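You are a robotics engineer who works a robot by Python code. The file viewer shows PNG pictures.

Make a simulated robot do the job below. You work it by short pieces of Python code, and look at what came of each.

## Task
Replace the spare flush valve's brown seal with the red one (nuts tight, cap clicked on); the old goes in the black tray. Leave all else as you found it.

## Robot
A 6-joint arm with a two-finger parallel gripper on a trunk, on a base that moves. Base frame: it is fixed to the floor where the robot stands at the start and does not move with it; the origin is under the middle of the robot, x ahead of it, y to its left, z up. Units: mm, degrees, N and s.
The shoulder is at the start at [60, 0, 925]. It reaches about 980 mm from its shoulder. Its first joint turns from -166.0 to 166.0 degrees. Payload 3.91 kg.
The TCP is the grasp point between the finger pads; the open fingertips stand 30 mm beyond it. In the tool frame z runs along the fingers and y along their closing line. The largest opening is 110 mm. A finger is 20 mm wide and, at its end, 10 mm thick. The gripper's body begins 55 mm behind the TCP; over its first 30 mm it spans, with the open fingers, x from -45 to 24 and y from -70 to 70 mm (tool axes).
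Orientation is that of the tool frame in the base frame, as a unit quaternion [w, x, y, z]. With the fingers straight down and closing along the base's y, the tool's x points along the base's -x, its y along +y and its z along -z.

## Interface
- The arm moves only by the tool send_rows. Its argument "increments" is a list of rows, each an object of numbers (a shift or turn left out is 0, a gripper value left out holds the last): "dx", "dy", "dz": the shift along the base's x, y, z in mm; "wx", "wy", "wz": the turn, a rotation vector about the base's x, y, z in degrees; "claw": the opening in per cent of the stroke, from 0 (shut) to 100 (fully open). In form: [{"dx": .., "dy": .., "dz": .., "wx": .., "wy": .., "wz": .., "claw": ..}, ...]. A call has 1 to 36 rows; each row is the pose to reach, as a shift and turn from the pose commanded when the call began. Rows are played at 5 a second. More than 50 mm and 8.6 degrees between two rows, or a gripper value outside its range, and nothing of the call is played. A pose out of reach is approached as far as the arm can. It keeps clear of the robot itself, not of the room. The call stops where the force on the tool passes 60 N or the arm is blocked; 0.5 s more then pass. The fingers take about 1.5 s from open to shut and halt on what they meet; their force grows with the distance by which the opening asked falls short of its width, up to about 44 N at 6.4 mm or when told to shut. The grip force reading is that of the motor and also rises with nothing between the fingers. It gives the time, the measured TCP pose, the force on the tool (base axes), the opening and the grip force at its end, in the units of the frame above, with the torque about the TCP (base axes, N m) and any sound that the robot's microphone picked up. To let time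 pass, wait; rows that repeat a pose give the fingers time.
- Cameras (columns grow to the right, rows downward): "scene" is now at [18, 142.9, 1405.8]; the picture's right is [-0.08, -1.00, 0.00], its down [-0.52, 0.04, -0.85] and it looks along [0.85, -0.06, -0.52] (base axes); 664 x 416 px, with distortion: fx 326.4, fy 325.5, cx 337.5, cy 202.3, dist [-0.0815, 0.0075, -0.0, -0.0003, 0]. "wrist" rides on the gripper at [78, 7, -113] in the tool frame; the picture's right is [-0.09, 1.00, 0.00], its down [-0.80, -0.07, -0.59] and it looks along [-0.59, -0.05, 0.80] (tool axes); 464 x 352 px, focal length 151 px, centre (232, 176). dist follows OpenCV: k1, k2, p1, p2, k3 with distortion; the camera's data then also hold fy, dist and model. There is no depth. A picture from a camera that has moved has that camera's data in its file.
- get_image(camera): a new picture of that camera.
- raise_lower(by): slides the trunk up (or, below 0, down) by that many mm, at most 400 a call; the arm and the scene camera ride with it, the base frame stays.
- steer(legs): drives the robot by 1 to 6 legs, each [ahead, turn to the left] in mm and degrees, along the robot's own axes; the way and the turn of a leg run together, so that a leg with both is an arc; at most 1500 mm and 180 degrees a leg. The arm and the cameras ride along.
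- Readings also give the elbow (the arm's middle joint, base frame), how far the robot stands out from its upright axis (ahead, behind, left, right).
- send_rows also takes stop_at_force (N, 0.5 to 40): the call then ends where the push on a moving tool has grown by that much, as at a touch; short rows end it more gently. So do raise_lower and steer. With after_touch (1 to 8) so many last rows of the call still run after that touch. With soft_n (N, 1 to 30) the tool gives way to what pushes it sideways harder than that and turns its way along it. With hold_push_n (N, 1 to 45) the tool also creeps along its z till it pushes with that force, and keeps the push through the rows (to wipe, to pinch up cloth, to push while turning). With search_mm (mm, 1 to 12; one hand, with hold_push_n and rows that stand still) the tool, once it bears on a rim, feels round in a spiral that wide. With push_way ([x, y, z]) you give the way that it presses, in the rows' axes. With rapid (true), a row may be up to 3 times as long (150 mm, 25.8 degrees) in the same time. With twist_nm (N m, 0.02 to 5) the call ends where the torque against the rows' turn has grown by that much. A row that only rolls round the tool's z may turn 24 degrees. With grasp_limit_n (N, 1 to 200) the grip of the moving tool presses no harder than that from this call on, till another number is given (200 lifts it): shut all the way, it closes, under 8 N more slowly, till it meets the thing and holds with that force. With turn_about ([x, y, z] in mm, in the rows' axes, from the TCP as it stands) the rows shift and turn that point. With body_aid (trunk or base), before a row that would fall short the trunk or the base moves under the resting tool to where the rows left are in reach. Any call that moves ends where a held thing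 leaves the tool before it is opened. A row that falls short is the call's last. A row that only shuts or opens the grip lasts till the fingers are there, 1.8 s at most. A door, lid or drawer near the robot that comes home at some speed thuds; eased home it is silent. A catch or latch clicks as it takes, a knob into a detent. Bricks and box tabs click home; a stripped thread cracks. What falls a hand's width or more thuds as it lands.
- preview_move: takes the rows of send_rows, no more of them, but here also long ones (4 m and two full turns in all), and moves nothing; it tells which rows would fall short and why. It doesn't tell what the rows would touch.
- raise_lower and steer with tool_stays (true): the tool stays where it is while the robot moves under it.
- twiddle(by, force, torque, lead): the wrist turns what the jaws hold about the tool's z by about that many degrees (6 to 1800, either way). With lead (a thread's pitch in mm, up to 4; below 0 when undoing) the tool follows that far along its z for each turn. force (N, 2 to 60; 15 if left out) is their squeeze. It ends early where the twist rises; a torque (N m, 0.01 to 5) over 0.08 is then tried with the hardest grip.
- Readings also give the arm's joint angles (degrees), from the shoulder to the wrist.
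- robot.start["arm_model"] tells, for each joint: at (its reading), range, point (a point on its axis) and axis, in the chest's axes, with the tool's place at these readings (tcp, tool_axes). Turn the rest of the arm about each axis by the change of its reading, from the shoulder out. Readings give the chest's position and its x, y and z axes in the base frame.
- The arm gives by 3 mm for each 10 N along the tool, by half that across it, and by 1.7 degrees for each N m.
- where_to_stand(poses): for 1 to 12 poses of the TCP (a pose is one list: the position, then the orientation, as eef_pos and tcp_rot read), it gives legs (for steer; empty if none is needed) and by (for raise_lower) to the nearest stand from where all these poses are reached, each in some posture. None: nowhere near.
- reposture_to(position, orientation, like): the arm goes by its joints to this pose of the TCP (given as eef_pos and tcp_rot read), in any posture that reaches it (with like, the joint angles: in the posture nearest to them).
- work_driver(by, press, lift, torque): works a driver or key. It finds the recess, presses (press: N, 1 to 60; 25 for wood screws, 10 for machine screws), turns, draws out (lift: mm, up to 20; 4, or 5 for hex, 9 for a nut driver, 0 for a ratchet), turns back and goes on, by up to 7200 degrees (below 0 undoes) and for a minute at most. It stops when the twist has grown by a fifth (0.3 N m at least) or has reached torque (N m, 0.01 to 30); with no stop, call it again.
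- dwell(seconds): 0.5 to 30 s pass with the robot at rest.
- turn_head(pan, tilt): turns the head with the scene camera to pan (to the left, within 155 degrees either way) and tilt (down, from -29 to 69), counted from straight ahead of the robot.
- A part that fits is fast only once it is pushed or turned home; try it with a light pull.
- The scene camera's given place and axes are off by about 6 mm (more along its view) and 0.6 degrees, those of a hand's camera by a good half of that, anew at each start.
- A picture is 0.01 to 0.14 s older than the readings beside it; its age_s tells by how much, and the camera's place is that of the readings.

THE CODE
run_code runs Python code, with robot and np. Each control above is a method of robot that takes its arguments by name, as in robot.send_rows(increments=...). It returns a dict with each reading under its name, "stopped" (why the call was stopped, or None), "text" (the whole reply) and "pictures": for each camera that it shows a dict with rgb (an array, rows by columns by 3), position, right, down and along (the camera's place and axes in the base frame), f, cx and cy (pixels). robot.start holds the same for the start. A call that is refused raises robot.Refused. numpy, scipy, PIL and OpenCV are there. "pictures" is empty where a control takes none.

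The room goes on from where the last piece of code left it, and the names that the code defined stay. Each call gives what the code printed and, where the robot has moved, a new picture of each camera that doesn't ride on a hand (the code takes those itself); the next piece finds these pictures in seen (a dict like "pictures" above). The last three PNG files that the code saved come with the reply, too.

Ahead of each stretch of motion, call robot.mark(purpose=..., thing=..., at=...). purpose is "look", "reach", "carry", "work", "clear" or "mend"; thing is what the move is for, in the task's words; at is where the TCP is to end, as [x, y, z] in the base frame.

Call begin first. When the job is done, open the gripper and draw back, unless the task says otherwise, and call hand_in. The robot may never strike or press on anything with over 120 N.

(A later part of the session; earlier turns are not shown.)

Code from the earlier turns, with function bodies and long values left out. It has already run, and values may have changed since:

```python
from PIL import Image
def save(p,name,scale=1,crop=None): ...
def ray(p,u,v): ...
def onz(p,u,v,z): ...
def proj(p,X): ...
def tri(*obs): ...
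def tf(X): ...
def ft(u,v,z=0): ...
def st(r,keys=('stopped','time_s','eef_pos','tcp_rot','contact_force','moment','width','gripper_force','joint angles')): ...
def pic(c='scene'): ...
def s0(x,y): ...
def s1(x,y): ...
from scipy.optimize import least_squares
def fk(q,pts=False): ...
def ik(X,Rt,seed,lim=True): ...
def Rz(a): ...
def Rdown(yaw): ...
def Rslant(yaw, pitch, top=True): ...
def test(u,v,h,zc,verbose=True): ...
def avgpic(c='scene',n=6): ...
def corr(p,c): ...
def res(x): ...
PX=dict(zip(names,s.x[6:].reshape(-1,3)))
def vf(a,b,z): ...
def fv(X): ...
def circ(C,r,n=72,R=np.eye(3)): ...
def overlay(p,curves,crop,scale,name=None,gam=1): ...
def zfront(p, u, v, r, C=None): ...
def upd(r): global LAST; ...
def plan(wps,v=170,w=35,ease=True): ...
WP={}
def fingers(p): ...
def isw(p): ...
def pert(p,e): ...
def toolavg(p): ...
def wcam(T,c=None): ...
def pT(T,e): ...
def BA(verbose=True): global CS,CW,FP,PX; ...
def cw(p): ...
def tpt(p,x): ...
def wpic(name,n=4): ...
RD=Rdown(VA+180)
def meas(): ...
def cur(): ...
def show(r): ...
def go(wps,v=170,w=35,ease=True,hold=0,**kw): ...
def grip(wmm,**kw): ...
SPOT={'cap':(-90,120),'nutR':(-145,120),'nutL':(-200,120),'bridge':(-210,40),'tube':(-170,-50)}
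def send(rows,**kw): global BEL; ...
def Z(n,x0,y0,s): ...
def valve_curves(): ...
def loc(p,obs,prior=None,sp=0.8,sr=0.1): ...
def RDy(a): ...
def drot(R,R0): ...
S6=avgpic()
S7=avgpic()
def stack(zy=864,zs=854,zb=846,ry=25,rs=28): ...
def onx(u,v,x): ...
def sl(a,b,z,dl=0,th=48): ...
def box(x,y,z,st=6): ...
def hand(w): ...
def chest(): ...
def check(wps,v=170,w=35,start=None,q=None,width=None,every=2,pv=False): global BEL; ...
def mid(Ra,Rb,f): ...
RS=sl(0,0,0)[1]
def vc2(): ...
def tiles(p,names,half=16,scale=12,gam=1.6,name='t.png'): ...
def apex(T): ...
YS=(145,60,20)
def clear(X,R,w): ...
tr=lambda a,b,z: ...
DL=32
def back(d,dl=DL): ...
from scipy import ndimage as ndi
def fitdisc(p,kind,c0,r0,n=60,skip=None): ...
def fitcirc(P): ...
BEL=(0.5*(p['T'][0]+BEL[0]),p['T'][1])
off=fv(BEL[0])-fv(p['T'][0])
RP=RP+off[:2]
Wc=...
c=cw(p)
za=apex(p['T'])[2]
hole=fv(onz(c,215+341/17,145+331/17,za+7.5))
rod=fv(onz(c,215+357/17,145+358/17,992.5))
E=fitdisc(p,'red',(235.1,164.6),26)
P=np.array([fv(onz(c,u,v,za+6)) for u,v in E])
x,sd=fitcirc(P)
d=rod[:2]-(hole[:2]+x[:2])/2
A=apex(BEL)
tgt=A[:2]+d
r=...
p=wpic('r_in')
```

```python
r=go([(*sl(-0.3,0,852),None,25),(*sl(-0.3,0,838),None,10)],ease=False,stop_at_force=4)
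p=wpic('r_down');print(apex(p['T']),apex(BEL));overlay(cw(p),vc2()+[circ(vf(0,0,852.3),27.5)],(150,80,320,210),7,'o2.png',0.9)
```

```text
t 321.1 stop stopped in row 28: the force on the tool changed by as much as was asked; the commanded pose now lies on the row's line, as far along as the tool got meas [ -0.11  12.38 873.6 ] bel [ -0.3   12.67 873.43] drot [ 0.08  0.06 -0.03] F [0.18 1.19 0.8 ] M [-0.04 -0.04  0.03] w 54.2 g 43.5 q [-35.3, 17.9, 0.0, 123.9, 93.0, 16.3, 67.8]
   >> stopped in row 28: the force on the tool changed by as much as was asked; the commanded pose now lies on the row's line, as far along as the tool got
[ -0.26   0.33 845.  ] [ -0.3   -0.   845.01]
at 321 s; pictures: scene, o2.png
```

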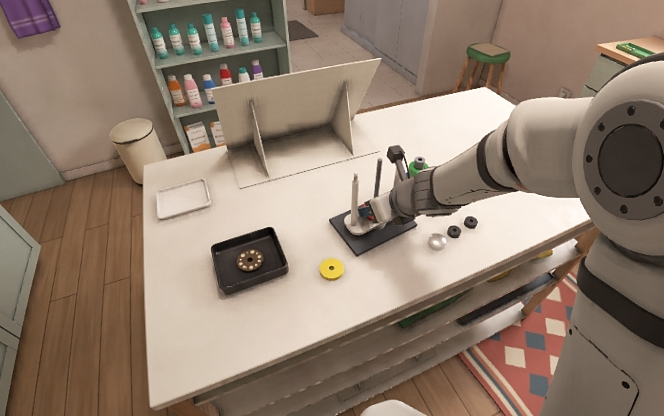

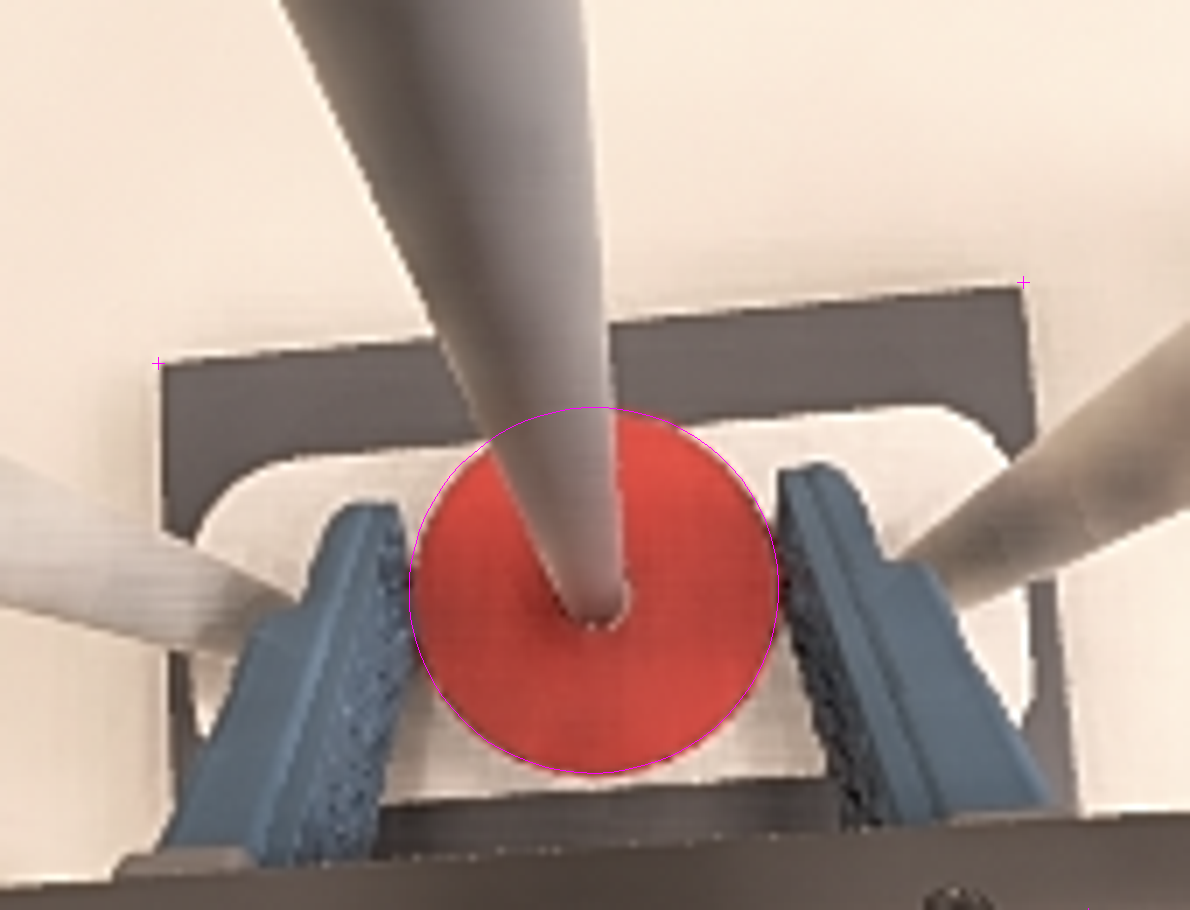

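```python
robot.mark(purpose='clear',thing='red seal',at=list(sl(0,30,876)[0]))
r=grip(60)
Wy=[(*sl(0,30,876),None,70),(*sl(20,58,888,3),None),(*sl(95,78,872,14),None),(*sl(YS[0]+back(8,20)[0],YS[1]+back(8,20)[1],826,YS[2]),None,110)]
e,q=check(Wy,every=0,width=60)
robot.mark(purpose='reach',thing='yellow washer',at=list(sl(YS[0],YS[1],802,YS[2])[0]))
r=go(Wy,v=160)
p=wpic('y_pre2');print(apex(p['T']));c=cw(p)
u0=proj(c,vf(146,61,811));E=fitdisc(p,'yellow',u0,21);P=np.array([fv(onz(c,u,v,809)) for u,v in E]);x,sd=fitcirc(P);print(len(E),x,sd)
overlay(c,vc2()+[circ(vf(x[0],x[1],809),x[2]),circ(vf(0,0,852.3),27.5)],(170,60,464,210),4,'o1.png',0.9)
save(avgpic(),'s.png',8,(310,150,430,290))
```

```text
t 321.9 stop None meas [ -0.03  12.33 873.4 ] bel [ -0.3   12.67 873.43] drot [ 0.11  0.03 -0.41] F [ 0.51 -1.05 -0.7 ] M [ 0.    0.02 -0.04] w 60.1 g 0.0 q [-35.5, 17.8, 0.0, 124.0, 93.8, 15.9, 67.5]
   >> mean force: [0.25, 0.13, 0.32]
rows 12 max dq [3. 4. 3. 7. 2. 7.] tight: {'frod': 25.1, 'fpostR': 5.1, 'fpostL': 4.6, 'ftable': 25.4, 'brod': 23.4, 'bpostR': 27.1, 'bpostL': 27.0}
t 324.6 stop None meas [140.32  78.11 854.3 ] bel [137.93  79.43 854.42] drot [-0.01  0.33 -0.04] F [0.3  0.28 0.3 ] M [-0.01 -0.04 -0.02] w 60.1 g 0.0 q [-45.8, 11.2, 0.0, 139.1, 107.0, 22.9, 44.6]
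[144.03  67.08 825.59]
60 [146.89  61.17  24.76] 0.2432119513436378
at 325 s; pictures: scene, o1.png, s.png
```

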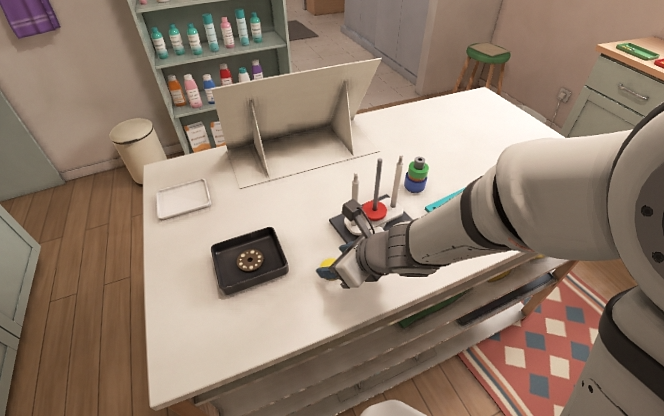

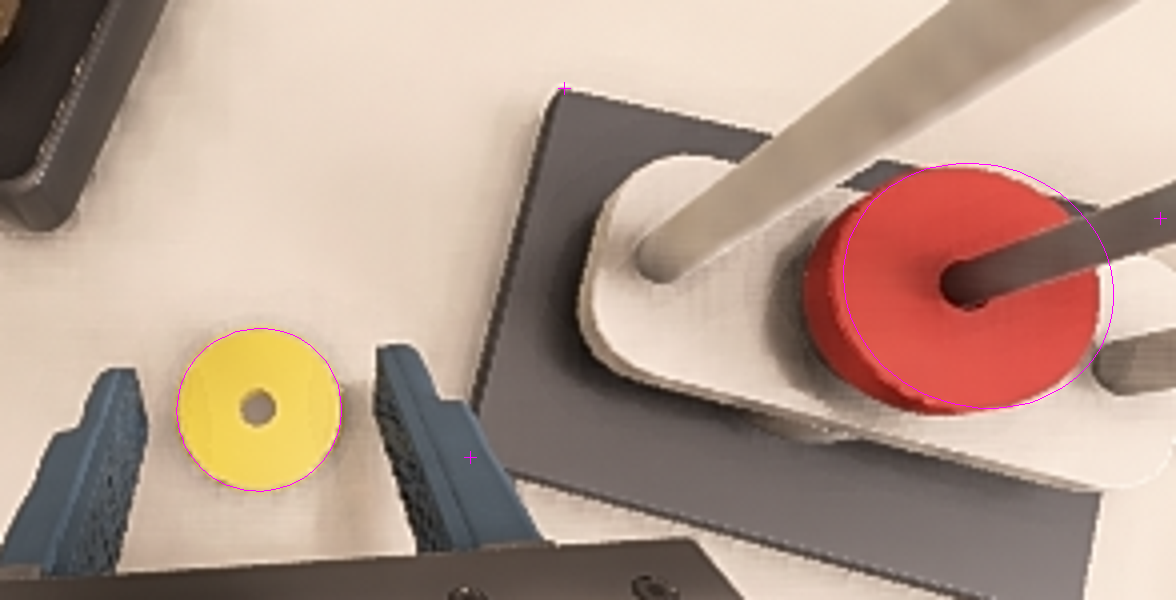

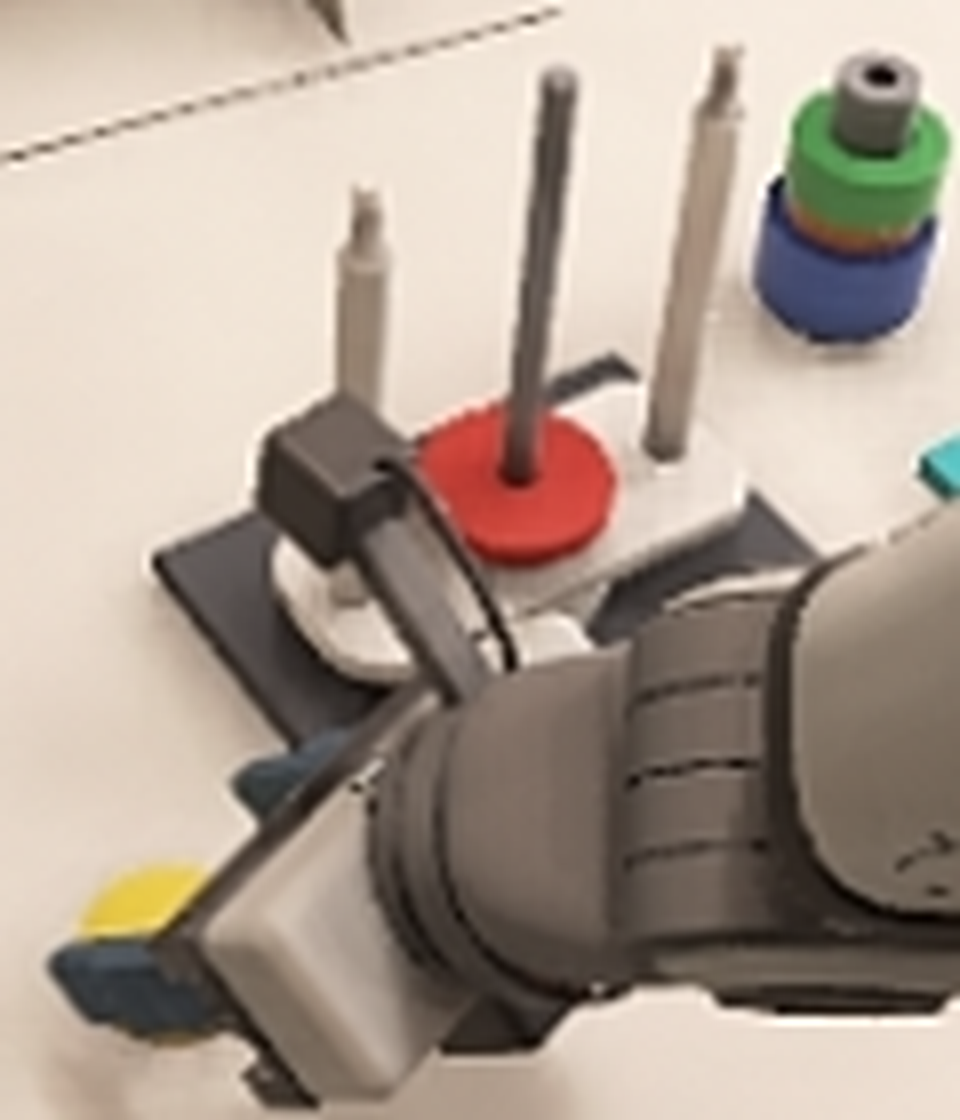

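```python
p=WP['y_pre2'];BEL=(p['T'][0]+[0,0,0.2],p['T'][1])
r=go([(*sl(x[0],x[1],812,YS[2]),None,25),(*sl(x[0],x[1],802,YS[2]),None,20)],ease=False,stop_at_force=3)
robot.mark(purpose='carry',thing='yellow washer',at=list(sl(0,0,853.5)[0]))
r=grip(0)
p=wpic('y_held2');print(apex(p['T']))
A=apex(BEL)
Wc=[(*sl(A[0],A[1],830,YS[2]),None,80),(*sl(125,62,960,17),None),(*sl(85,45,1015,10),None),(*sl(15,5,1020,1),None),(*sl(-.5,0,1012),None,100),(*sl(-.5,0,999.5),None,50)]
e,q=check(Wc,every=0)
if 47<r['width']<52:
    r=go(Wc,v=160)
    p=wpic('y_over');print(apex(p['T']))
    a=overlay(cw(WP['y_up']),[],(215,145,255,185),17,None,0.8);b=overlay(cw(p),[[PX['rod']]],(215,145,255,185),17,None,0.8)
    Image.fromarray(np.hstack([a,b])).save('o1.png')
    overlay(cw(p),vc2(),(150,100,320,210),7,'o2.png',0.9)
```

```text
t 326.2 stop None meas [141.22  72.52 830.6 ] bel [142.55  73.07 830.42] drot [ 0.08 -0.15 -0.02] F [-0.48  0.55 -0.2 ] M [-0.02 -0.01  0.03] w 60.1 g 0.1 q [-46.3, 15.2, 0.0, 139.0, 115.4, 24.4, 36.1]
t 327.2 stop None meas [141.22  72.52 830.4 ] bel [142.55  73.07 830.42] drot [ 0.09 -0.08 -0.15] F [ 0.39 -0.13  0.  ] M [ 0.    0.02 -0.02] w 48.9 g 44.5 q [-46.3, 15.2, 0.0, 139.0, 115.6, 24.4, 35.9]
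   >> mean force: [0.08, 0.09, 0.44]
[146.09  60.72 802.28]
rows 15 max dq [ 2.  4.  4. 14.  3. 15.] tight: {'frod': 20.6, 'fpostR': 22.5, 'fpostL': 21.9, 'ftable': 5.2}
t 330.5 stop None meas [  -2.18   11.22 1028.  ] bel [  -0.5    12.67 1027.92] drot [-0.01 -0.38 -0.25] F [ 0.58  0.34 -0.3 ] M [ 0.   -0.01  0.04] w 48.9 g 43.5 q [-35.0, 5.1, 0.0, 112.7, 37.3, 28.0, 127.3]
[ -1.83  -0.3  999.11]
at 331 s; pictures: scene, o1.png, o2.png
```

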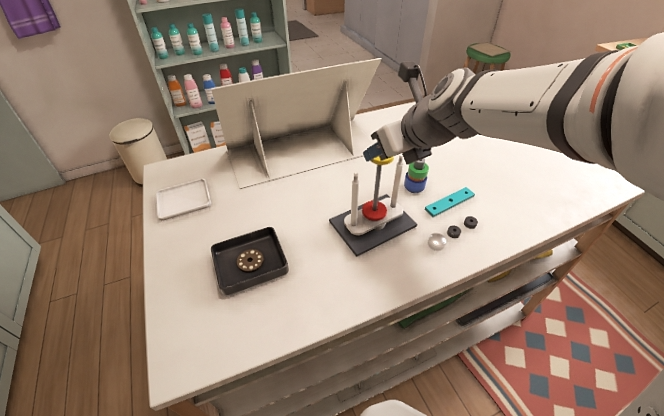

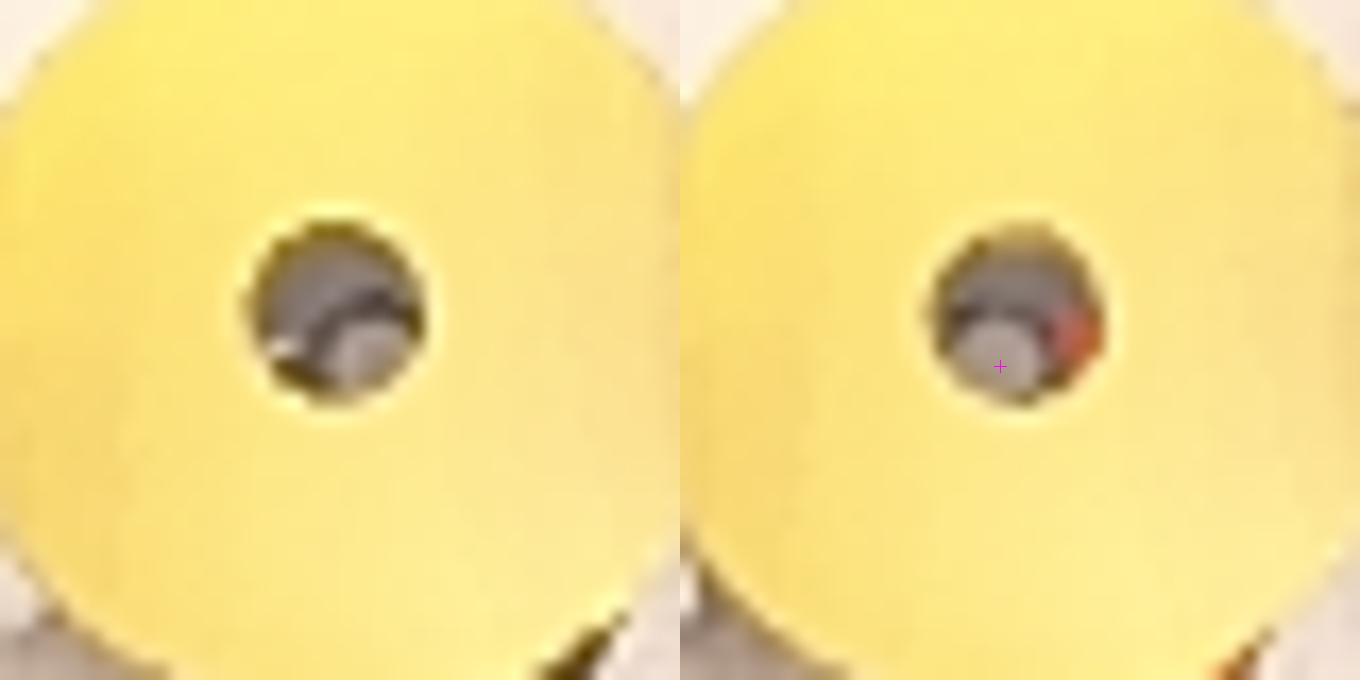

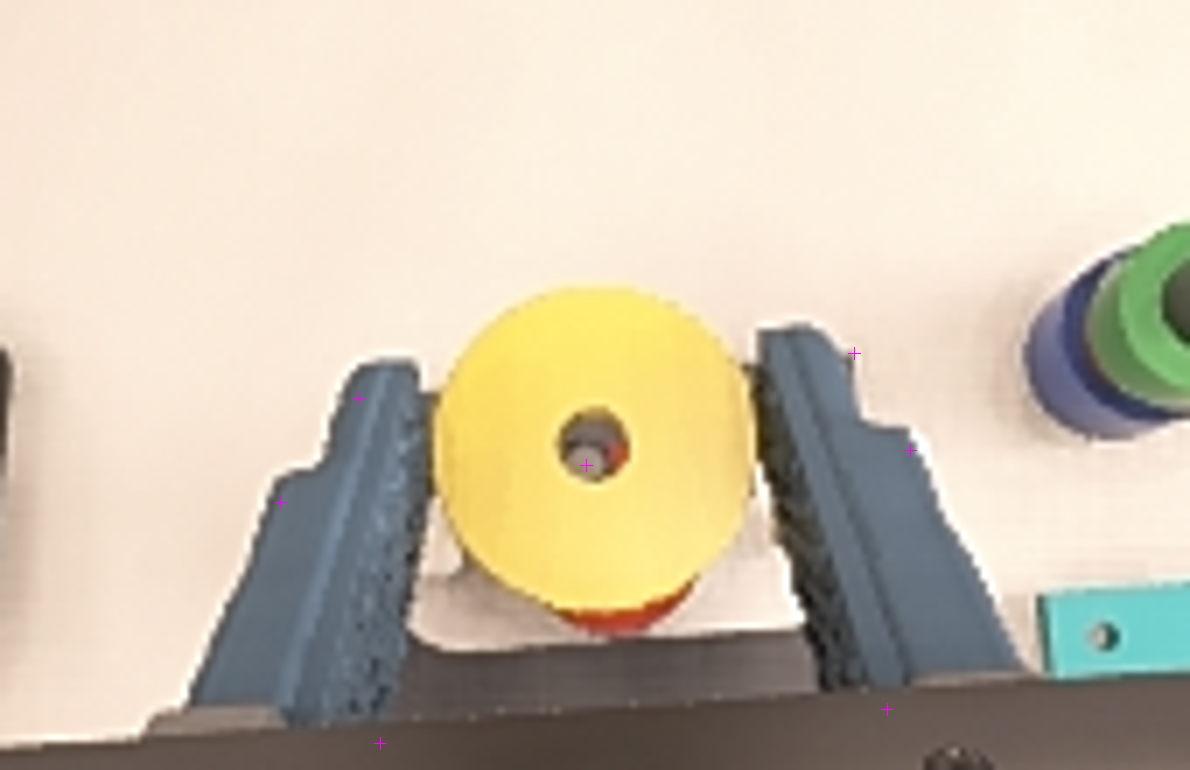

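```python
p=WP['y_over'];c=cw(p);za=apex(p['T'])[2]
hole=fv(onz(c,215+339/17,145+313/17,za+9.5));rod=fv(onz(c,215+317/17,145+363/17,992.5))
E=fitdisc(p,'yellow',(235,164),23);P=np.array([fv(onz(c,u,v,za+7)) for u,v in E]);x,sd=fitcirc(P)
print(hole,rod,x,sd)
d=rod[:2]-(hole[:2]+x[:2])/2;print(d)
A=apex(BEL);tgt=A[:2]+d
r=go([(*sl(tgt[0],tgt[1],997.5),None,6),(*sl(tgt[0],tgt[1],985),None,12),(*sl(tgt[0],tgt[1],960),None,25)],ease=False,stop_at_force=4)
if not r['stopped']:
    r=go([(*sl(tgt[0],tgt[1],860),None,25),(*sl(tgt[0],tgt[1],846),None,10)],ease=False,stop_at_force=4)
p=wpic('y_down2');print(apex(p['T']),apex(BEL));overlay(cw(p),vc2()+[circ(vf(0,0,863),25)],(150,80,320,210),7,'o2.png',0.9)
```

```text
[  -2.13   -0.74 1008.61] [  0.14  -0.37 992.5 ] [-1.82 -0.36 24.76] 0.5436905127271285
[2.12 0.18]
t 333.6 stop None meas [  0.58  12.17 988.2 ] bel [  1.62  12.86 988.42] drot [ 0.05 -0.17 -0.33] F [-0.05 -0.44  0.1 ] M [ 0.01  0.02 -0.02] w 48.9 g 44.1 q [-35.3, 7.3, 0.0, 116.7, 45.5, 23.2, 118.4]
t 339.1 stop stopped in row 25: the force on the tool changed by as much as was asked; the commanded pose now lies on the row's line, as far along as the tool got meas [  0.38  12.78 884.9 ] bel [  1.62  12.86 884.72] drot [-0.08 -0.25 -0.3 ] F [-0.32 -0.86  1.1 ] M [-0.01  0.04  0.  ] w 48.9 g 44.1 q [-35.3, 16.7, 0.0, 123.6, 88.7, 16.3, 72.7]
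   >> stopped in row 25: the force on the tool changed by as much as was asked; the commanded pose now lies on the row's line, as far along as the tool got
[  0.92  -0.11 856.34] [  1.62   0.18 856.3 ]
at 339 s; pictures: scene, o2.png
```

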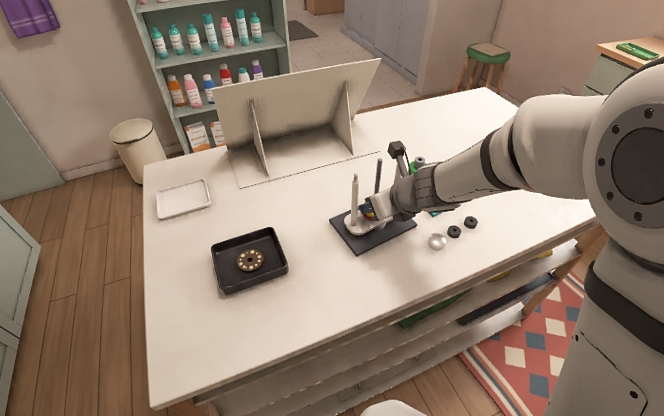

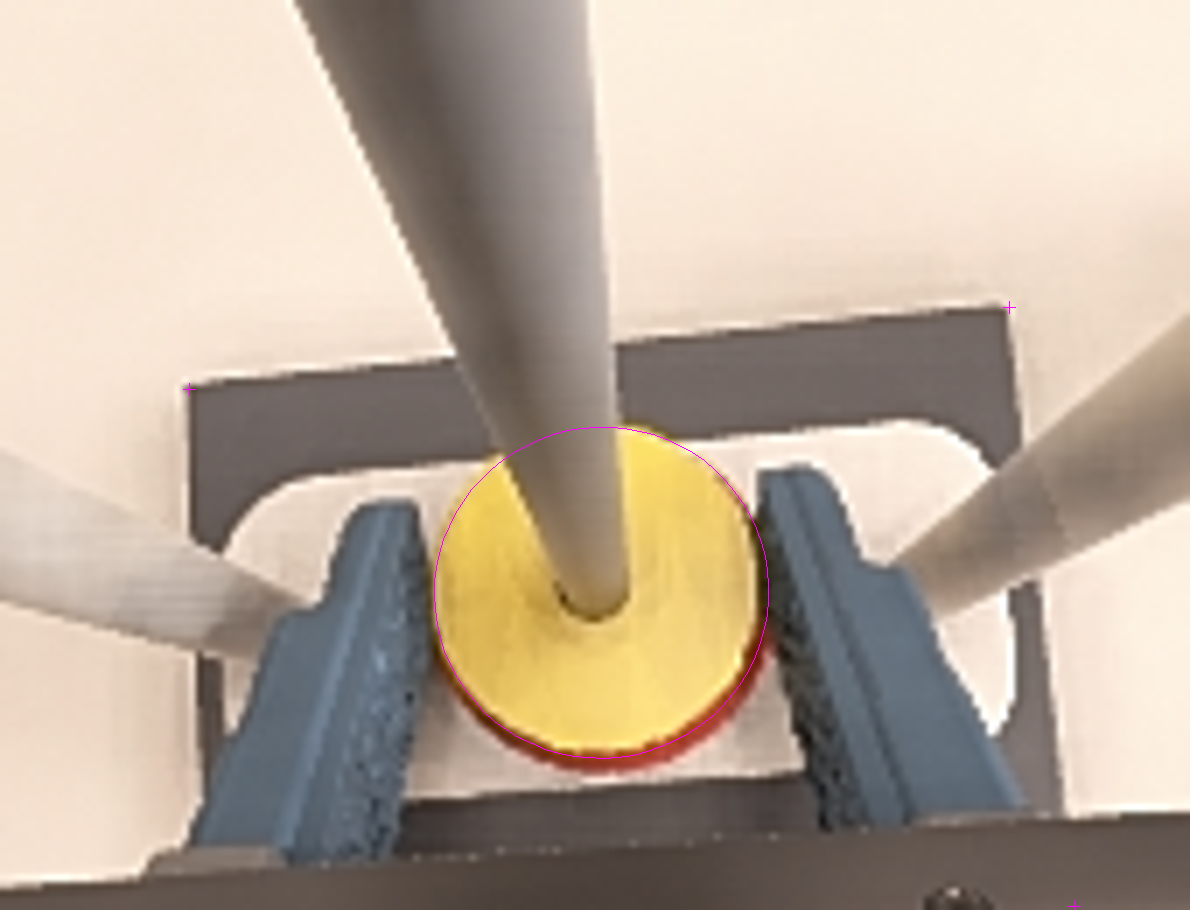

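```python
BEL=(0.5*(WP['y_down2']['T'][0]+BEL[0]),BEL[1])
robot.mark(purpose='clear',thing='yellow washer',at=list(sl(0,40,890)[0]))
r=grip(58)
a,b=SPOT['tube']
W2=[(*sl(0.5,40,890),None,80),(vf(-25,105,955),mid(RD,RS,.95),None),(vf(-110,110,1000),mid(RD,RS,.55),40),(vf(a+5,b+50,1000),mid(RD,RS,.15),None),(vf(a,b,960),RD,None),(vf(a,b,928),RD,None,100)]
e,q=check(W2,every=0,width=58,pv=True)
robot.mark(purpose='reach',thing='grey tube with its three rings',at=list(vf(a,b,903.5)))
r=go(W2)
p=wpic('tube_pre2');print(fv(p['T'][0]),drot(p['T'][1],RD))
overlay(cw(p),vc2()+[circ(vf(a,b,891),12.3),circ(vf(a,b,870),24.3)],(150,20,300,205),6,'o1.png',0.8)
S9=avgpic();ims=[overlay(cw(S),[],(355,190,395,230),17,None,0.7) for S in(S7,S9)];Image.fromarray(np.hstack(ims)).save('o2.png')
```

```text
t 339.6 stop None meas [  0.3   12.83 884.6 ] bel [  1.24  12.74 884.73] drot [-0.08 -0.25 -0.3 ] F [-0.71 -1.09 -0.3 ] M [0.01 0.01 0.  ] w 57.5 g 0.0 q [-35.3, 16.7, 0.0, 123.6, 88.9, 16.3, 72.6]
   >> mean force: [-0.04, -0.06, 0.51]
rows 23 max dq [4. 5. 7. 8. 5. 5.] tight: {'frod': 23.2, 'fpostR': 5.1, 'fpostL': 7.1, 'ftube': 6.0, 'bpostR': 27.7, 'bpostL': 27.7}
every row is in reach
t 344.7 stop None meas [-172.1   -49.79  926.2 ] bel [-170.  -50.  928.] drot [-0.15 -0.21 -0.12] F [-0.66 -0.29  0.  ] M [ 0.01 -0.02 -0.04] w 39.8 g 0.0 q [-29.1, 44.1, 0.0, 60.0, 0.2, 75.9, 59.1]
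[-170.91  -50.11  926.1 ] [-0.14 -0.21 -0.21]
at 345 s; pictures: scene, o1.png, o2.png
```

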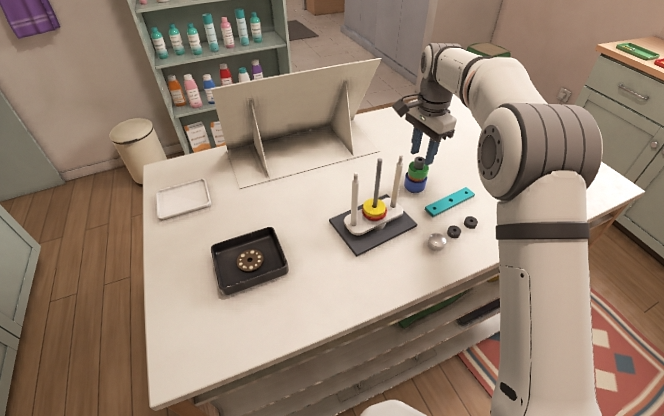

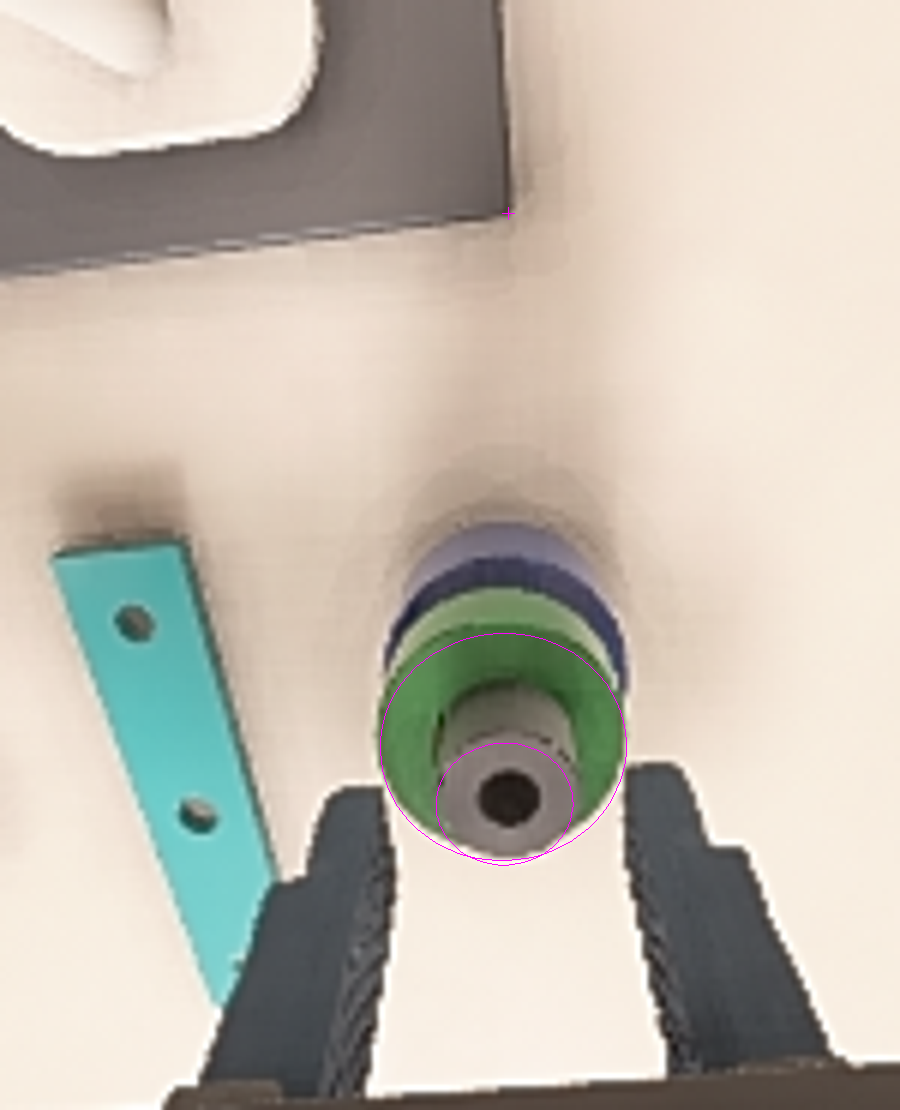

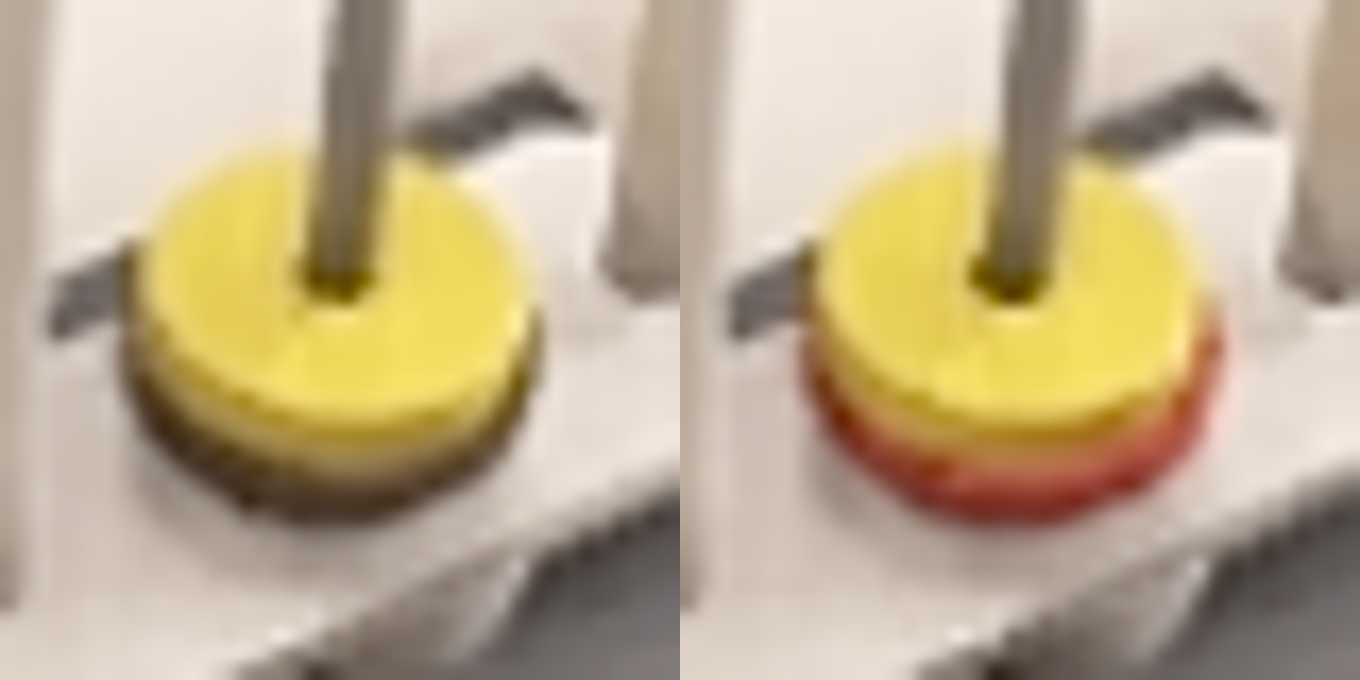

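```python
def ontz(u,v,z):
    o,d=ray(wcam((np.zeros(3),np.eye(3))),u,v);return o+d*(z-o[2])/d[2]
print('held before',ontz(185+396/8,50+930/8,12.5))
p=WP['tube_pre2'];c=cw(p)
H=fv(onz(c,150+509/6,20+799/6,891.3));print(H)
BEL=(p['T'][0]+[0,0,0.6],p['T'][1])
r=go([(vf(H[0],H[1],903.5),RD,34)],v=60)
robot.mark(purpose='carry',thing='grey tube with its three rings',at=list(vf(0,0,967.5)))
r=grip(0)
p=wpic('tube_held2')
r=go([(vf(H[0],H[1],930),RD,None,80),(vf(H[0],H[1],1060),RD,None),(vf(-120,-42,1116),RD,None),(vf(-15,-5,1122),RD,None),(vf(0,0,1116),RD,None,80),(vf(0,0,1104),RD,None,50)],v=160)
p=wpic('tube_over');print(fv(p['T'][0]),drot(p['T'][1],RD))
ims=[overlay(cw(WP[n]),vc2(),(195,50,275,185),8,None,0.8) for n in('tube_up','tube_over')];Image.fromarray(np.hstack(ims)).save('o1.png')
S10=avgpic();ims=[overlay(cw(S),[],(355,110,405,200),13,None,0.8) for S in(S6,S10)];Image.fromarray(np.hstack(ims)).save('o2.png')
```

```text
held before [ 0.4  -0.08 12.5 ]
[-168.32  -50.94  891.3 ]
t 345.6 stop None meas [-167.98  -51.15  905.1 ] bel [-168.32  -50.94  903.5 ] drot [ 0.3   0.16 -0.12] F [-0.18 -0.83 -0.3 ] M [ 0.01  0.01 -0.02] w 33.5 g 0.1 q [-29.6, 44.8, 0.0, 62.3, -0.4, 72.9, 59.8]
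t 346.3 stop None meas [-167.95  -51.29  904.6 ] bel [-168.32  -50.94  903.5 ] drot [ 0.2   0.11 -0.12] F [ 0.2  -0.25 -1.  ] M [-0.01 -0.04 -0.01] w 24.6 g 44.4 q [-29.6, 44.8, 0.0, 62.3, -0.3, 72.9, 59.8]
   >> mean force: [0.29, -0.16, 0.24]
t 349.8 stop None meas [   0.48   -0.29 1105.7 ] bel [  -0.   -0. 1104.] drot [ 0.4   0.22 -0.12] F [-0.34  0.22 -0.4 ] M [-0.    0.04 -0.01] w 24.6 g 43.5 q [-41.9, 22.2, 0.0, 69.1, -0.3, 88.9, 72.0]
[   0.87    0.3  1105.69] [ 0.34  0.18 -0.19]
at 350 s; pictures: scene, o1.png, o2.png
```

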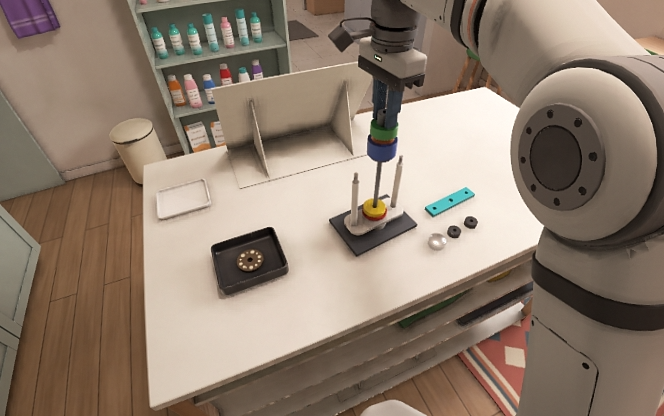

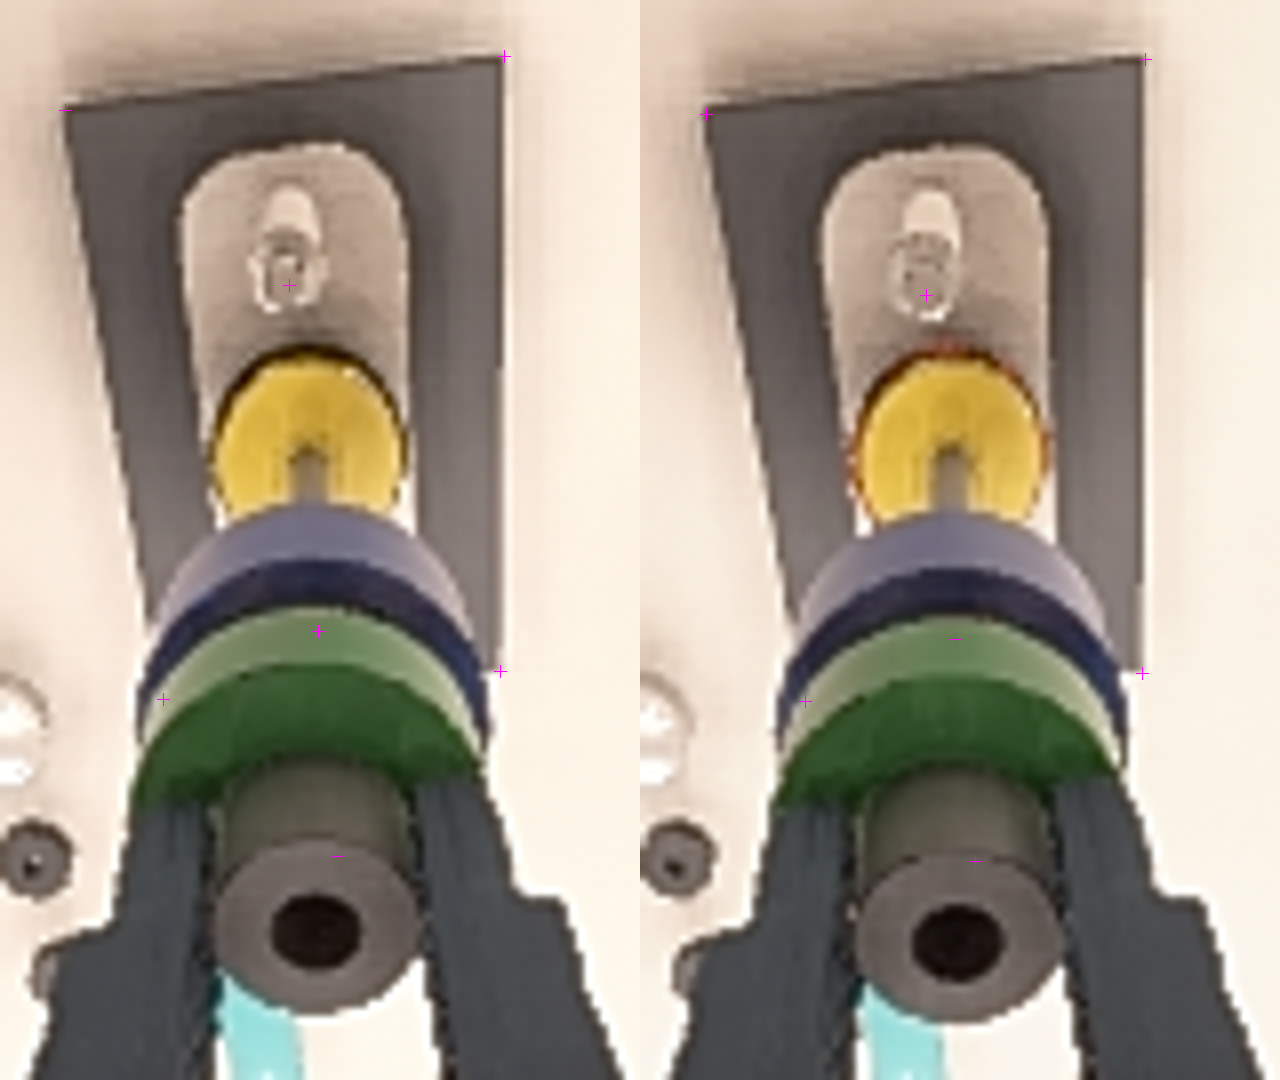

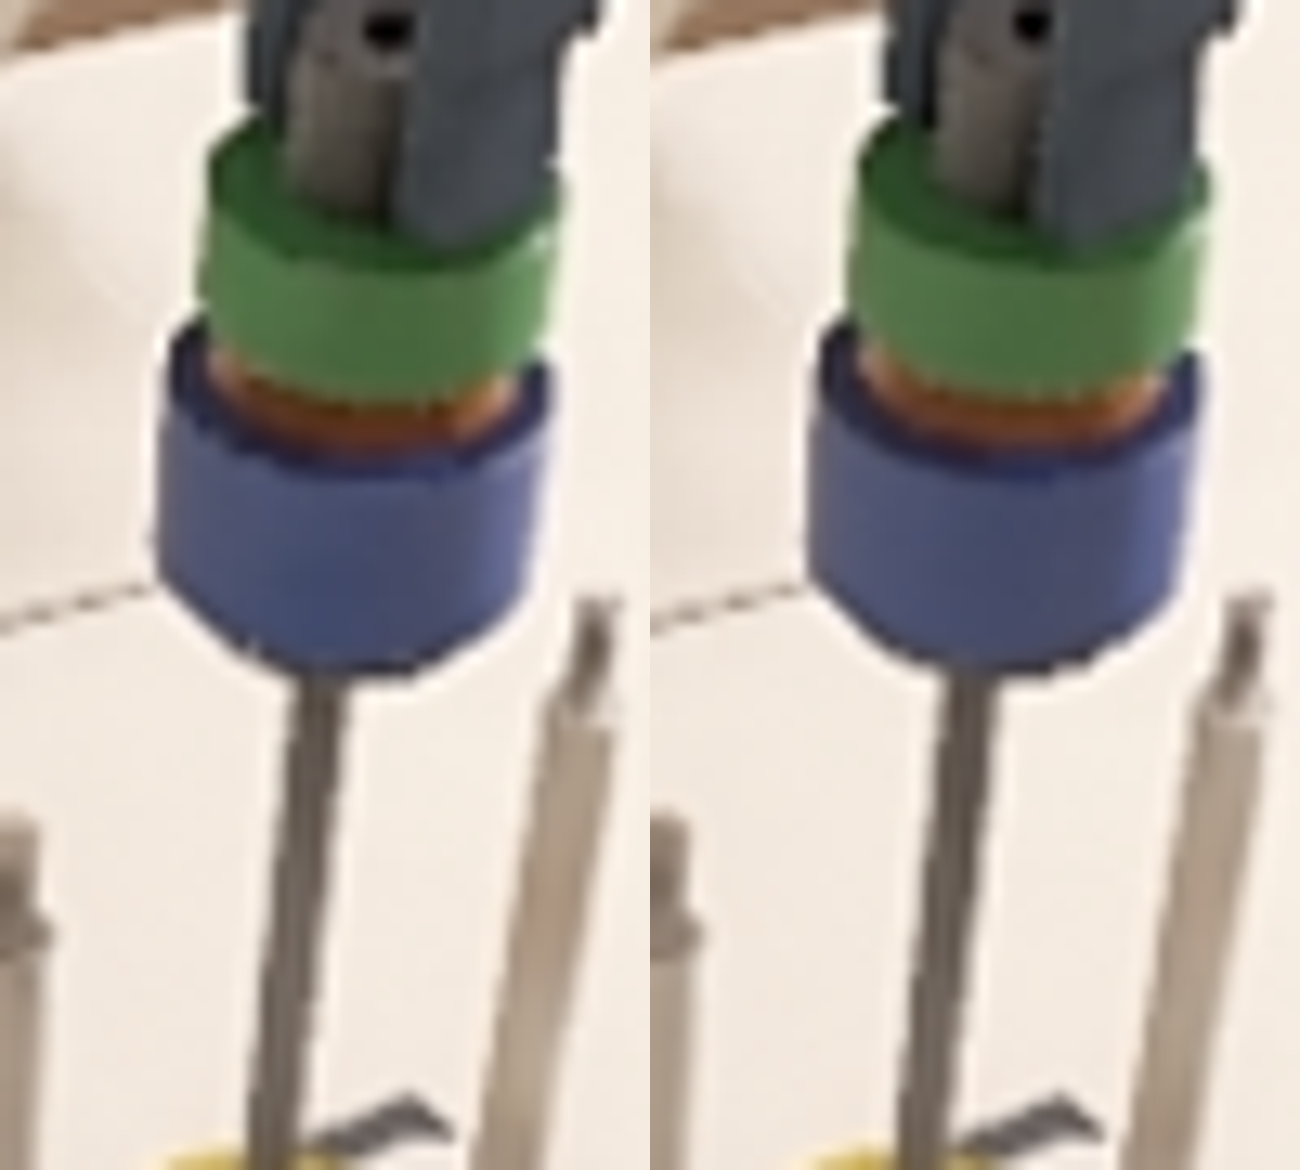

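```python
z=Z('tube_over',195,50,8);p=WP['tube_over']
T=loc(p,[('B',z(705-640,108),.3),('C',z(1144-640,56),.3),('D',z(1141-640,672),.3),('studR',z(928-640,292),.4)],sp=.6,sr=.08)
h=ontz(195+(957-640)/8,50+942/8,13.3);print(h)
bot=fv(T[0]+T[1]@[h[0],h[1],104.5]);top=fv(T[0]+T[1]@h);print(top,bot,drot(T[1],RD))
BEL=T
# put the tube's axis on the rod, hand upright
X=vf(0,0,1102)-RD@[h[0],h[1],0];tg=fv(X);print(tg)
r=go([(vf(tg[0],tg[1],1102),RD,None,8),(vf(tg[0],tg[1],1088),RD,None,10),(vf(tg[0],tg[1],1060),RD,None,25)],ease=False,stop_at_force=4)
p=wpic('tube_in');print(fv(p['T'][0]),drot(p['T'][1],RD))
overlay(cw(p),vc2(),(185,50,285,205),7,'o1.png',0.8)
```

```text
loc [   0.36    0.28 1105.7 ] read [   0.87    0.3  1105.69] cmd [  -0.   -0. 1104.] res [ 0.3  1.2  0.5 -0.1  0.2 -0.1 -0.7 -0.1]
[-1.86 -0.13 13.3 ]
[  -1.56    0.49 1092.4 ] [  -1.93    0.98 1001.21] [ 0.31  0.23 -0.17]
[   1.86   -0.13 1102.  ]
t 353.4 stop None meas [   1.56    0.09 1059.7 ] bel [   1.86   -0.13 1060.  ] drot [0.1  0.05 0.29] F [-2.21  1.19 -1.1 ] M [ 0.09  0.17 -0.01] w 24.6 g 44.2 q [-42.0, 22.0, 0.0, 76.3, -0.2, 81.8, 71.6]
[   1.98   -0.   1059.81] [0.12 0.07 0.25]
at 353 s; pictures: scene, o1.png
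```

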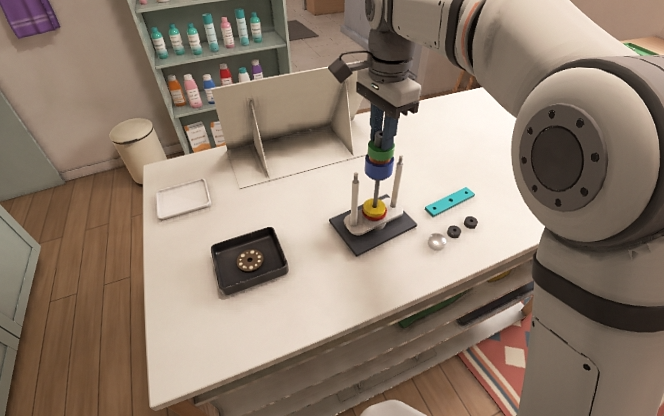

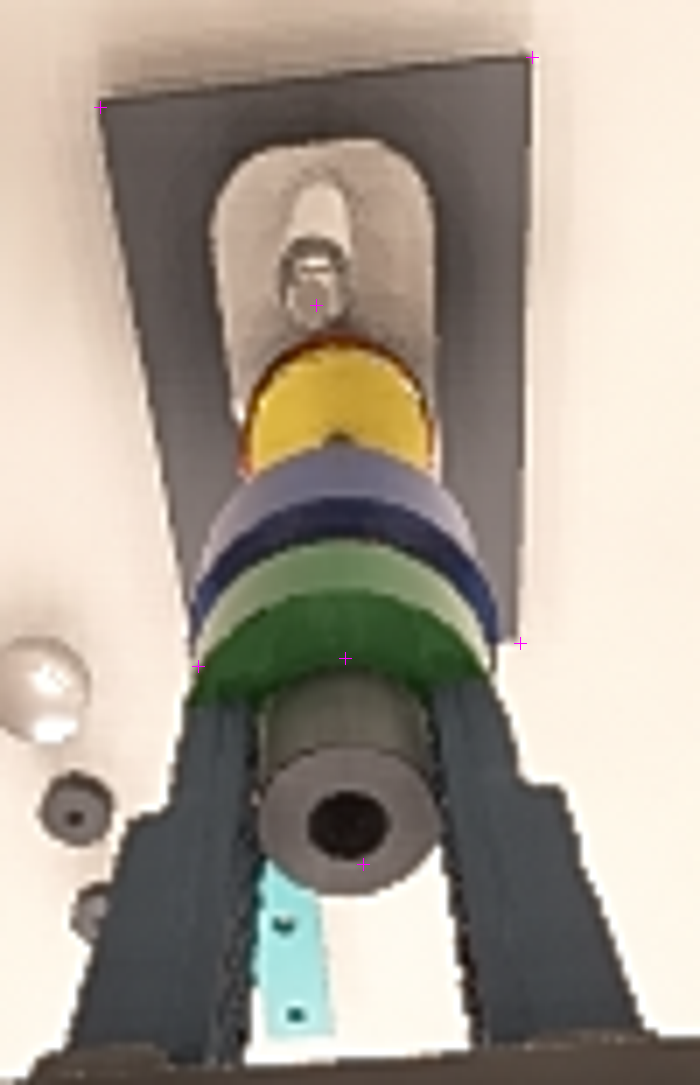

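```python
r=go([(vf(1.1,0.3,1050),RD,None,25),(vf(1.1,0.3,975),RD,None,25),(vf(1.1,0.3,961),RD,None,10)],ease=False,stop_at_force=5)
p=wpic('tube_seated');print(fv(p['T'][0]))
ims=[overlay(cw(WP[n]),vc2(),(185,50,285,205),7,None,0.8) for n in('tube_held','tube_seated')];Image.fromarray(np.hstack(ims)).save('o1.png')
```

```text
t 358.8 stop stopped in row 25: the force on the tool changed by as much as was asked; the commanded pose now lies on the row's line, as far along as the tool got meas [  1.15   0.   967.  ] bel [  1.1    0.3  966.78] drot [-0.26 -0.01  0.29] F [ 0.89 -0.46  0.8 ] M [-0.03  0.01  0.02] w 24.6 g 44.0 q [-41.8, 24.0, 0.0, 87.9, 0.0, 67.8, 71.4]
   >> stopped in row 25: the force on the tool changed by as much as was asked; the commanded pose now lies on the row's line, as far along as the tool got
[  1.1    0.63 966.77]
at 359 s; pictures: scene, o1.png
```

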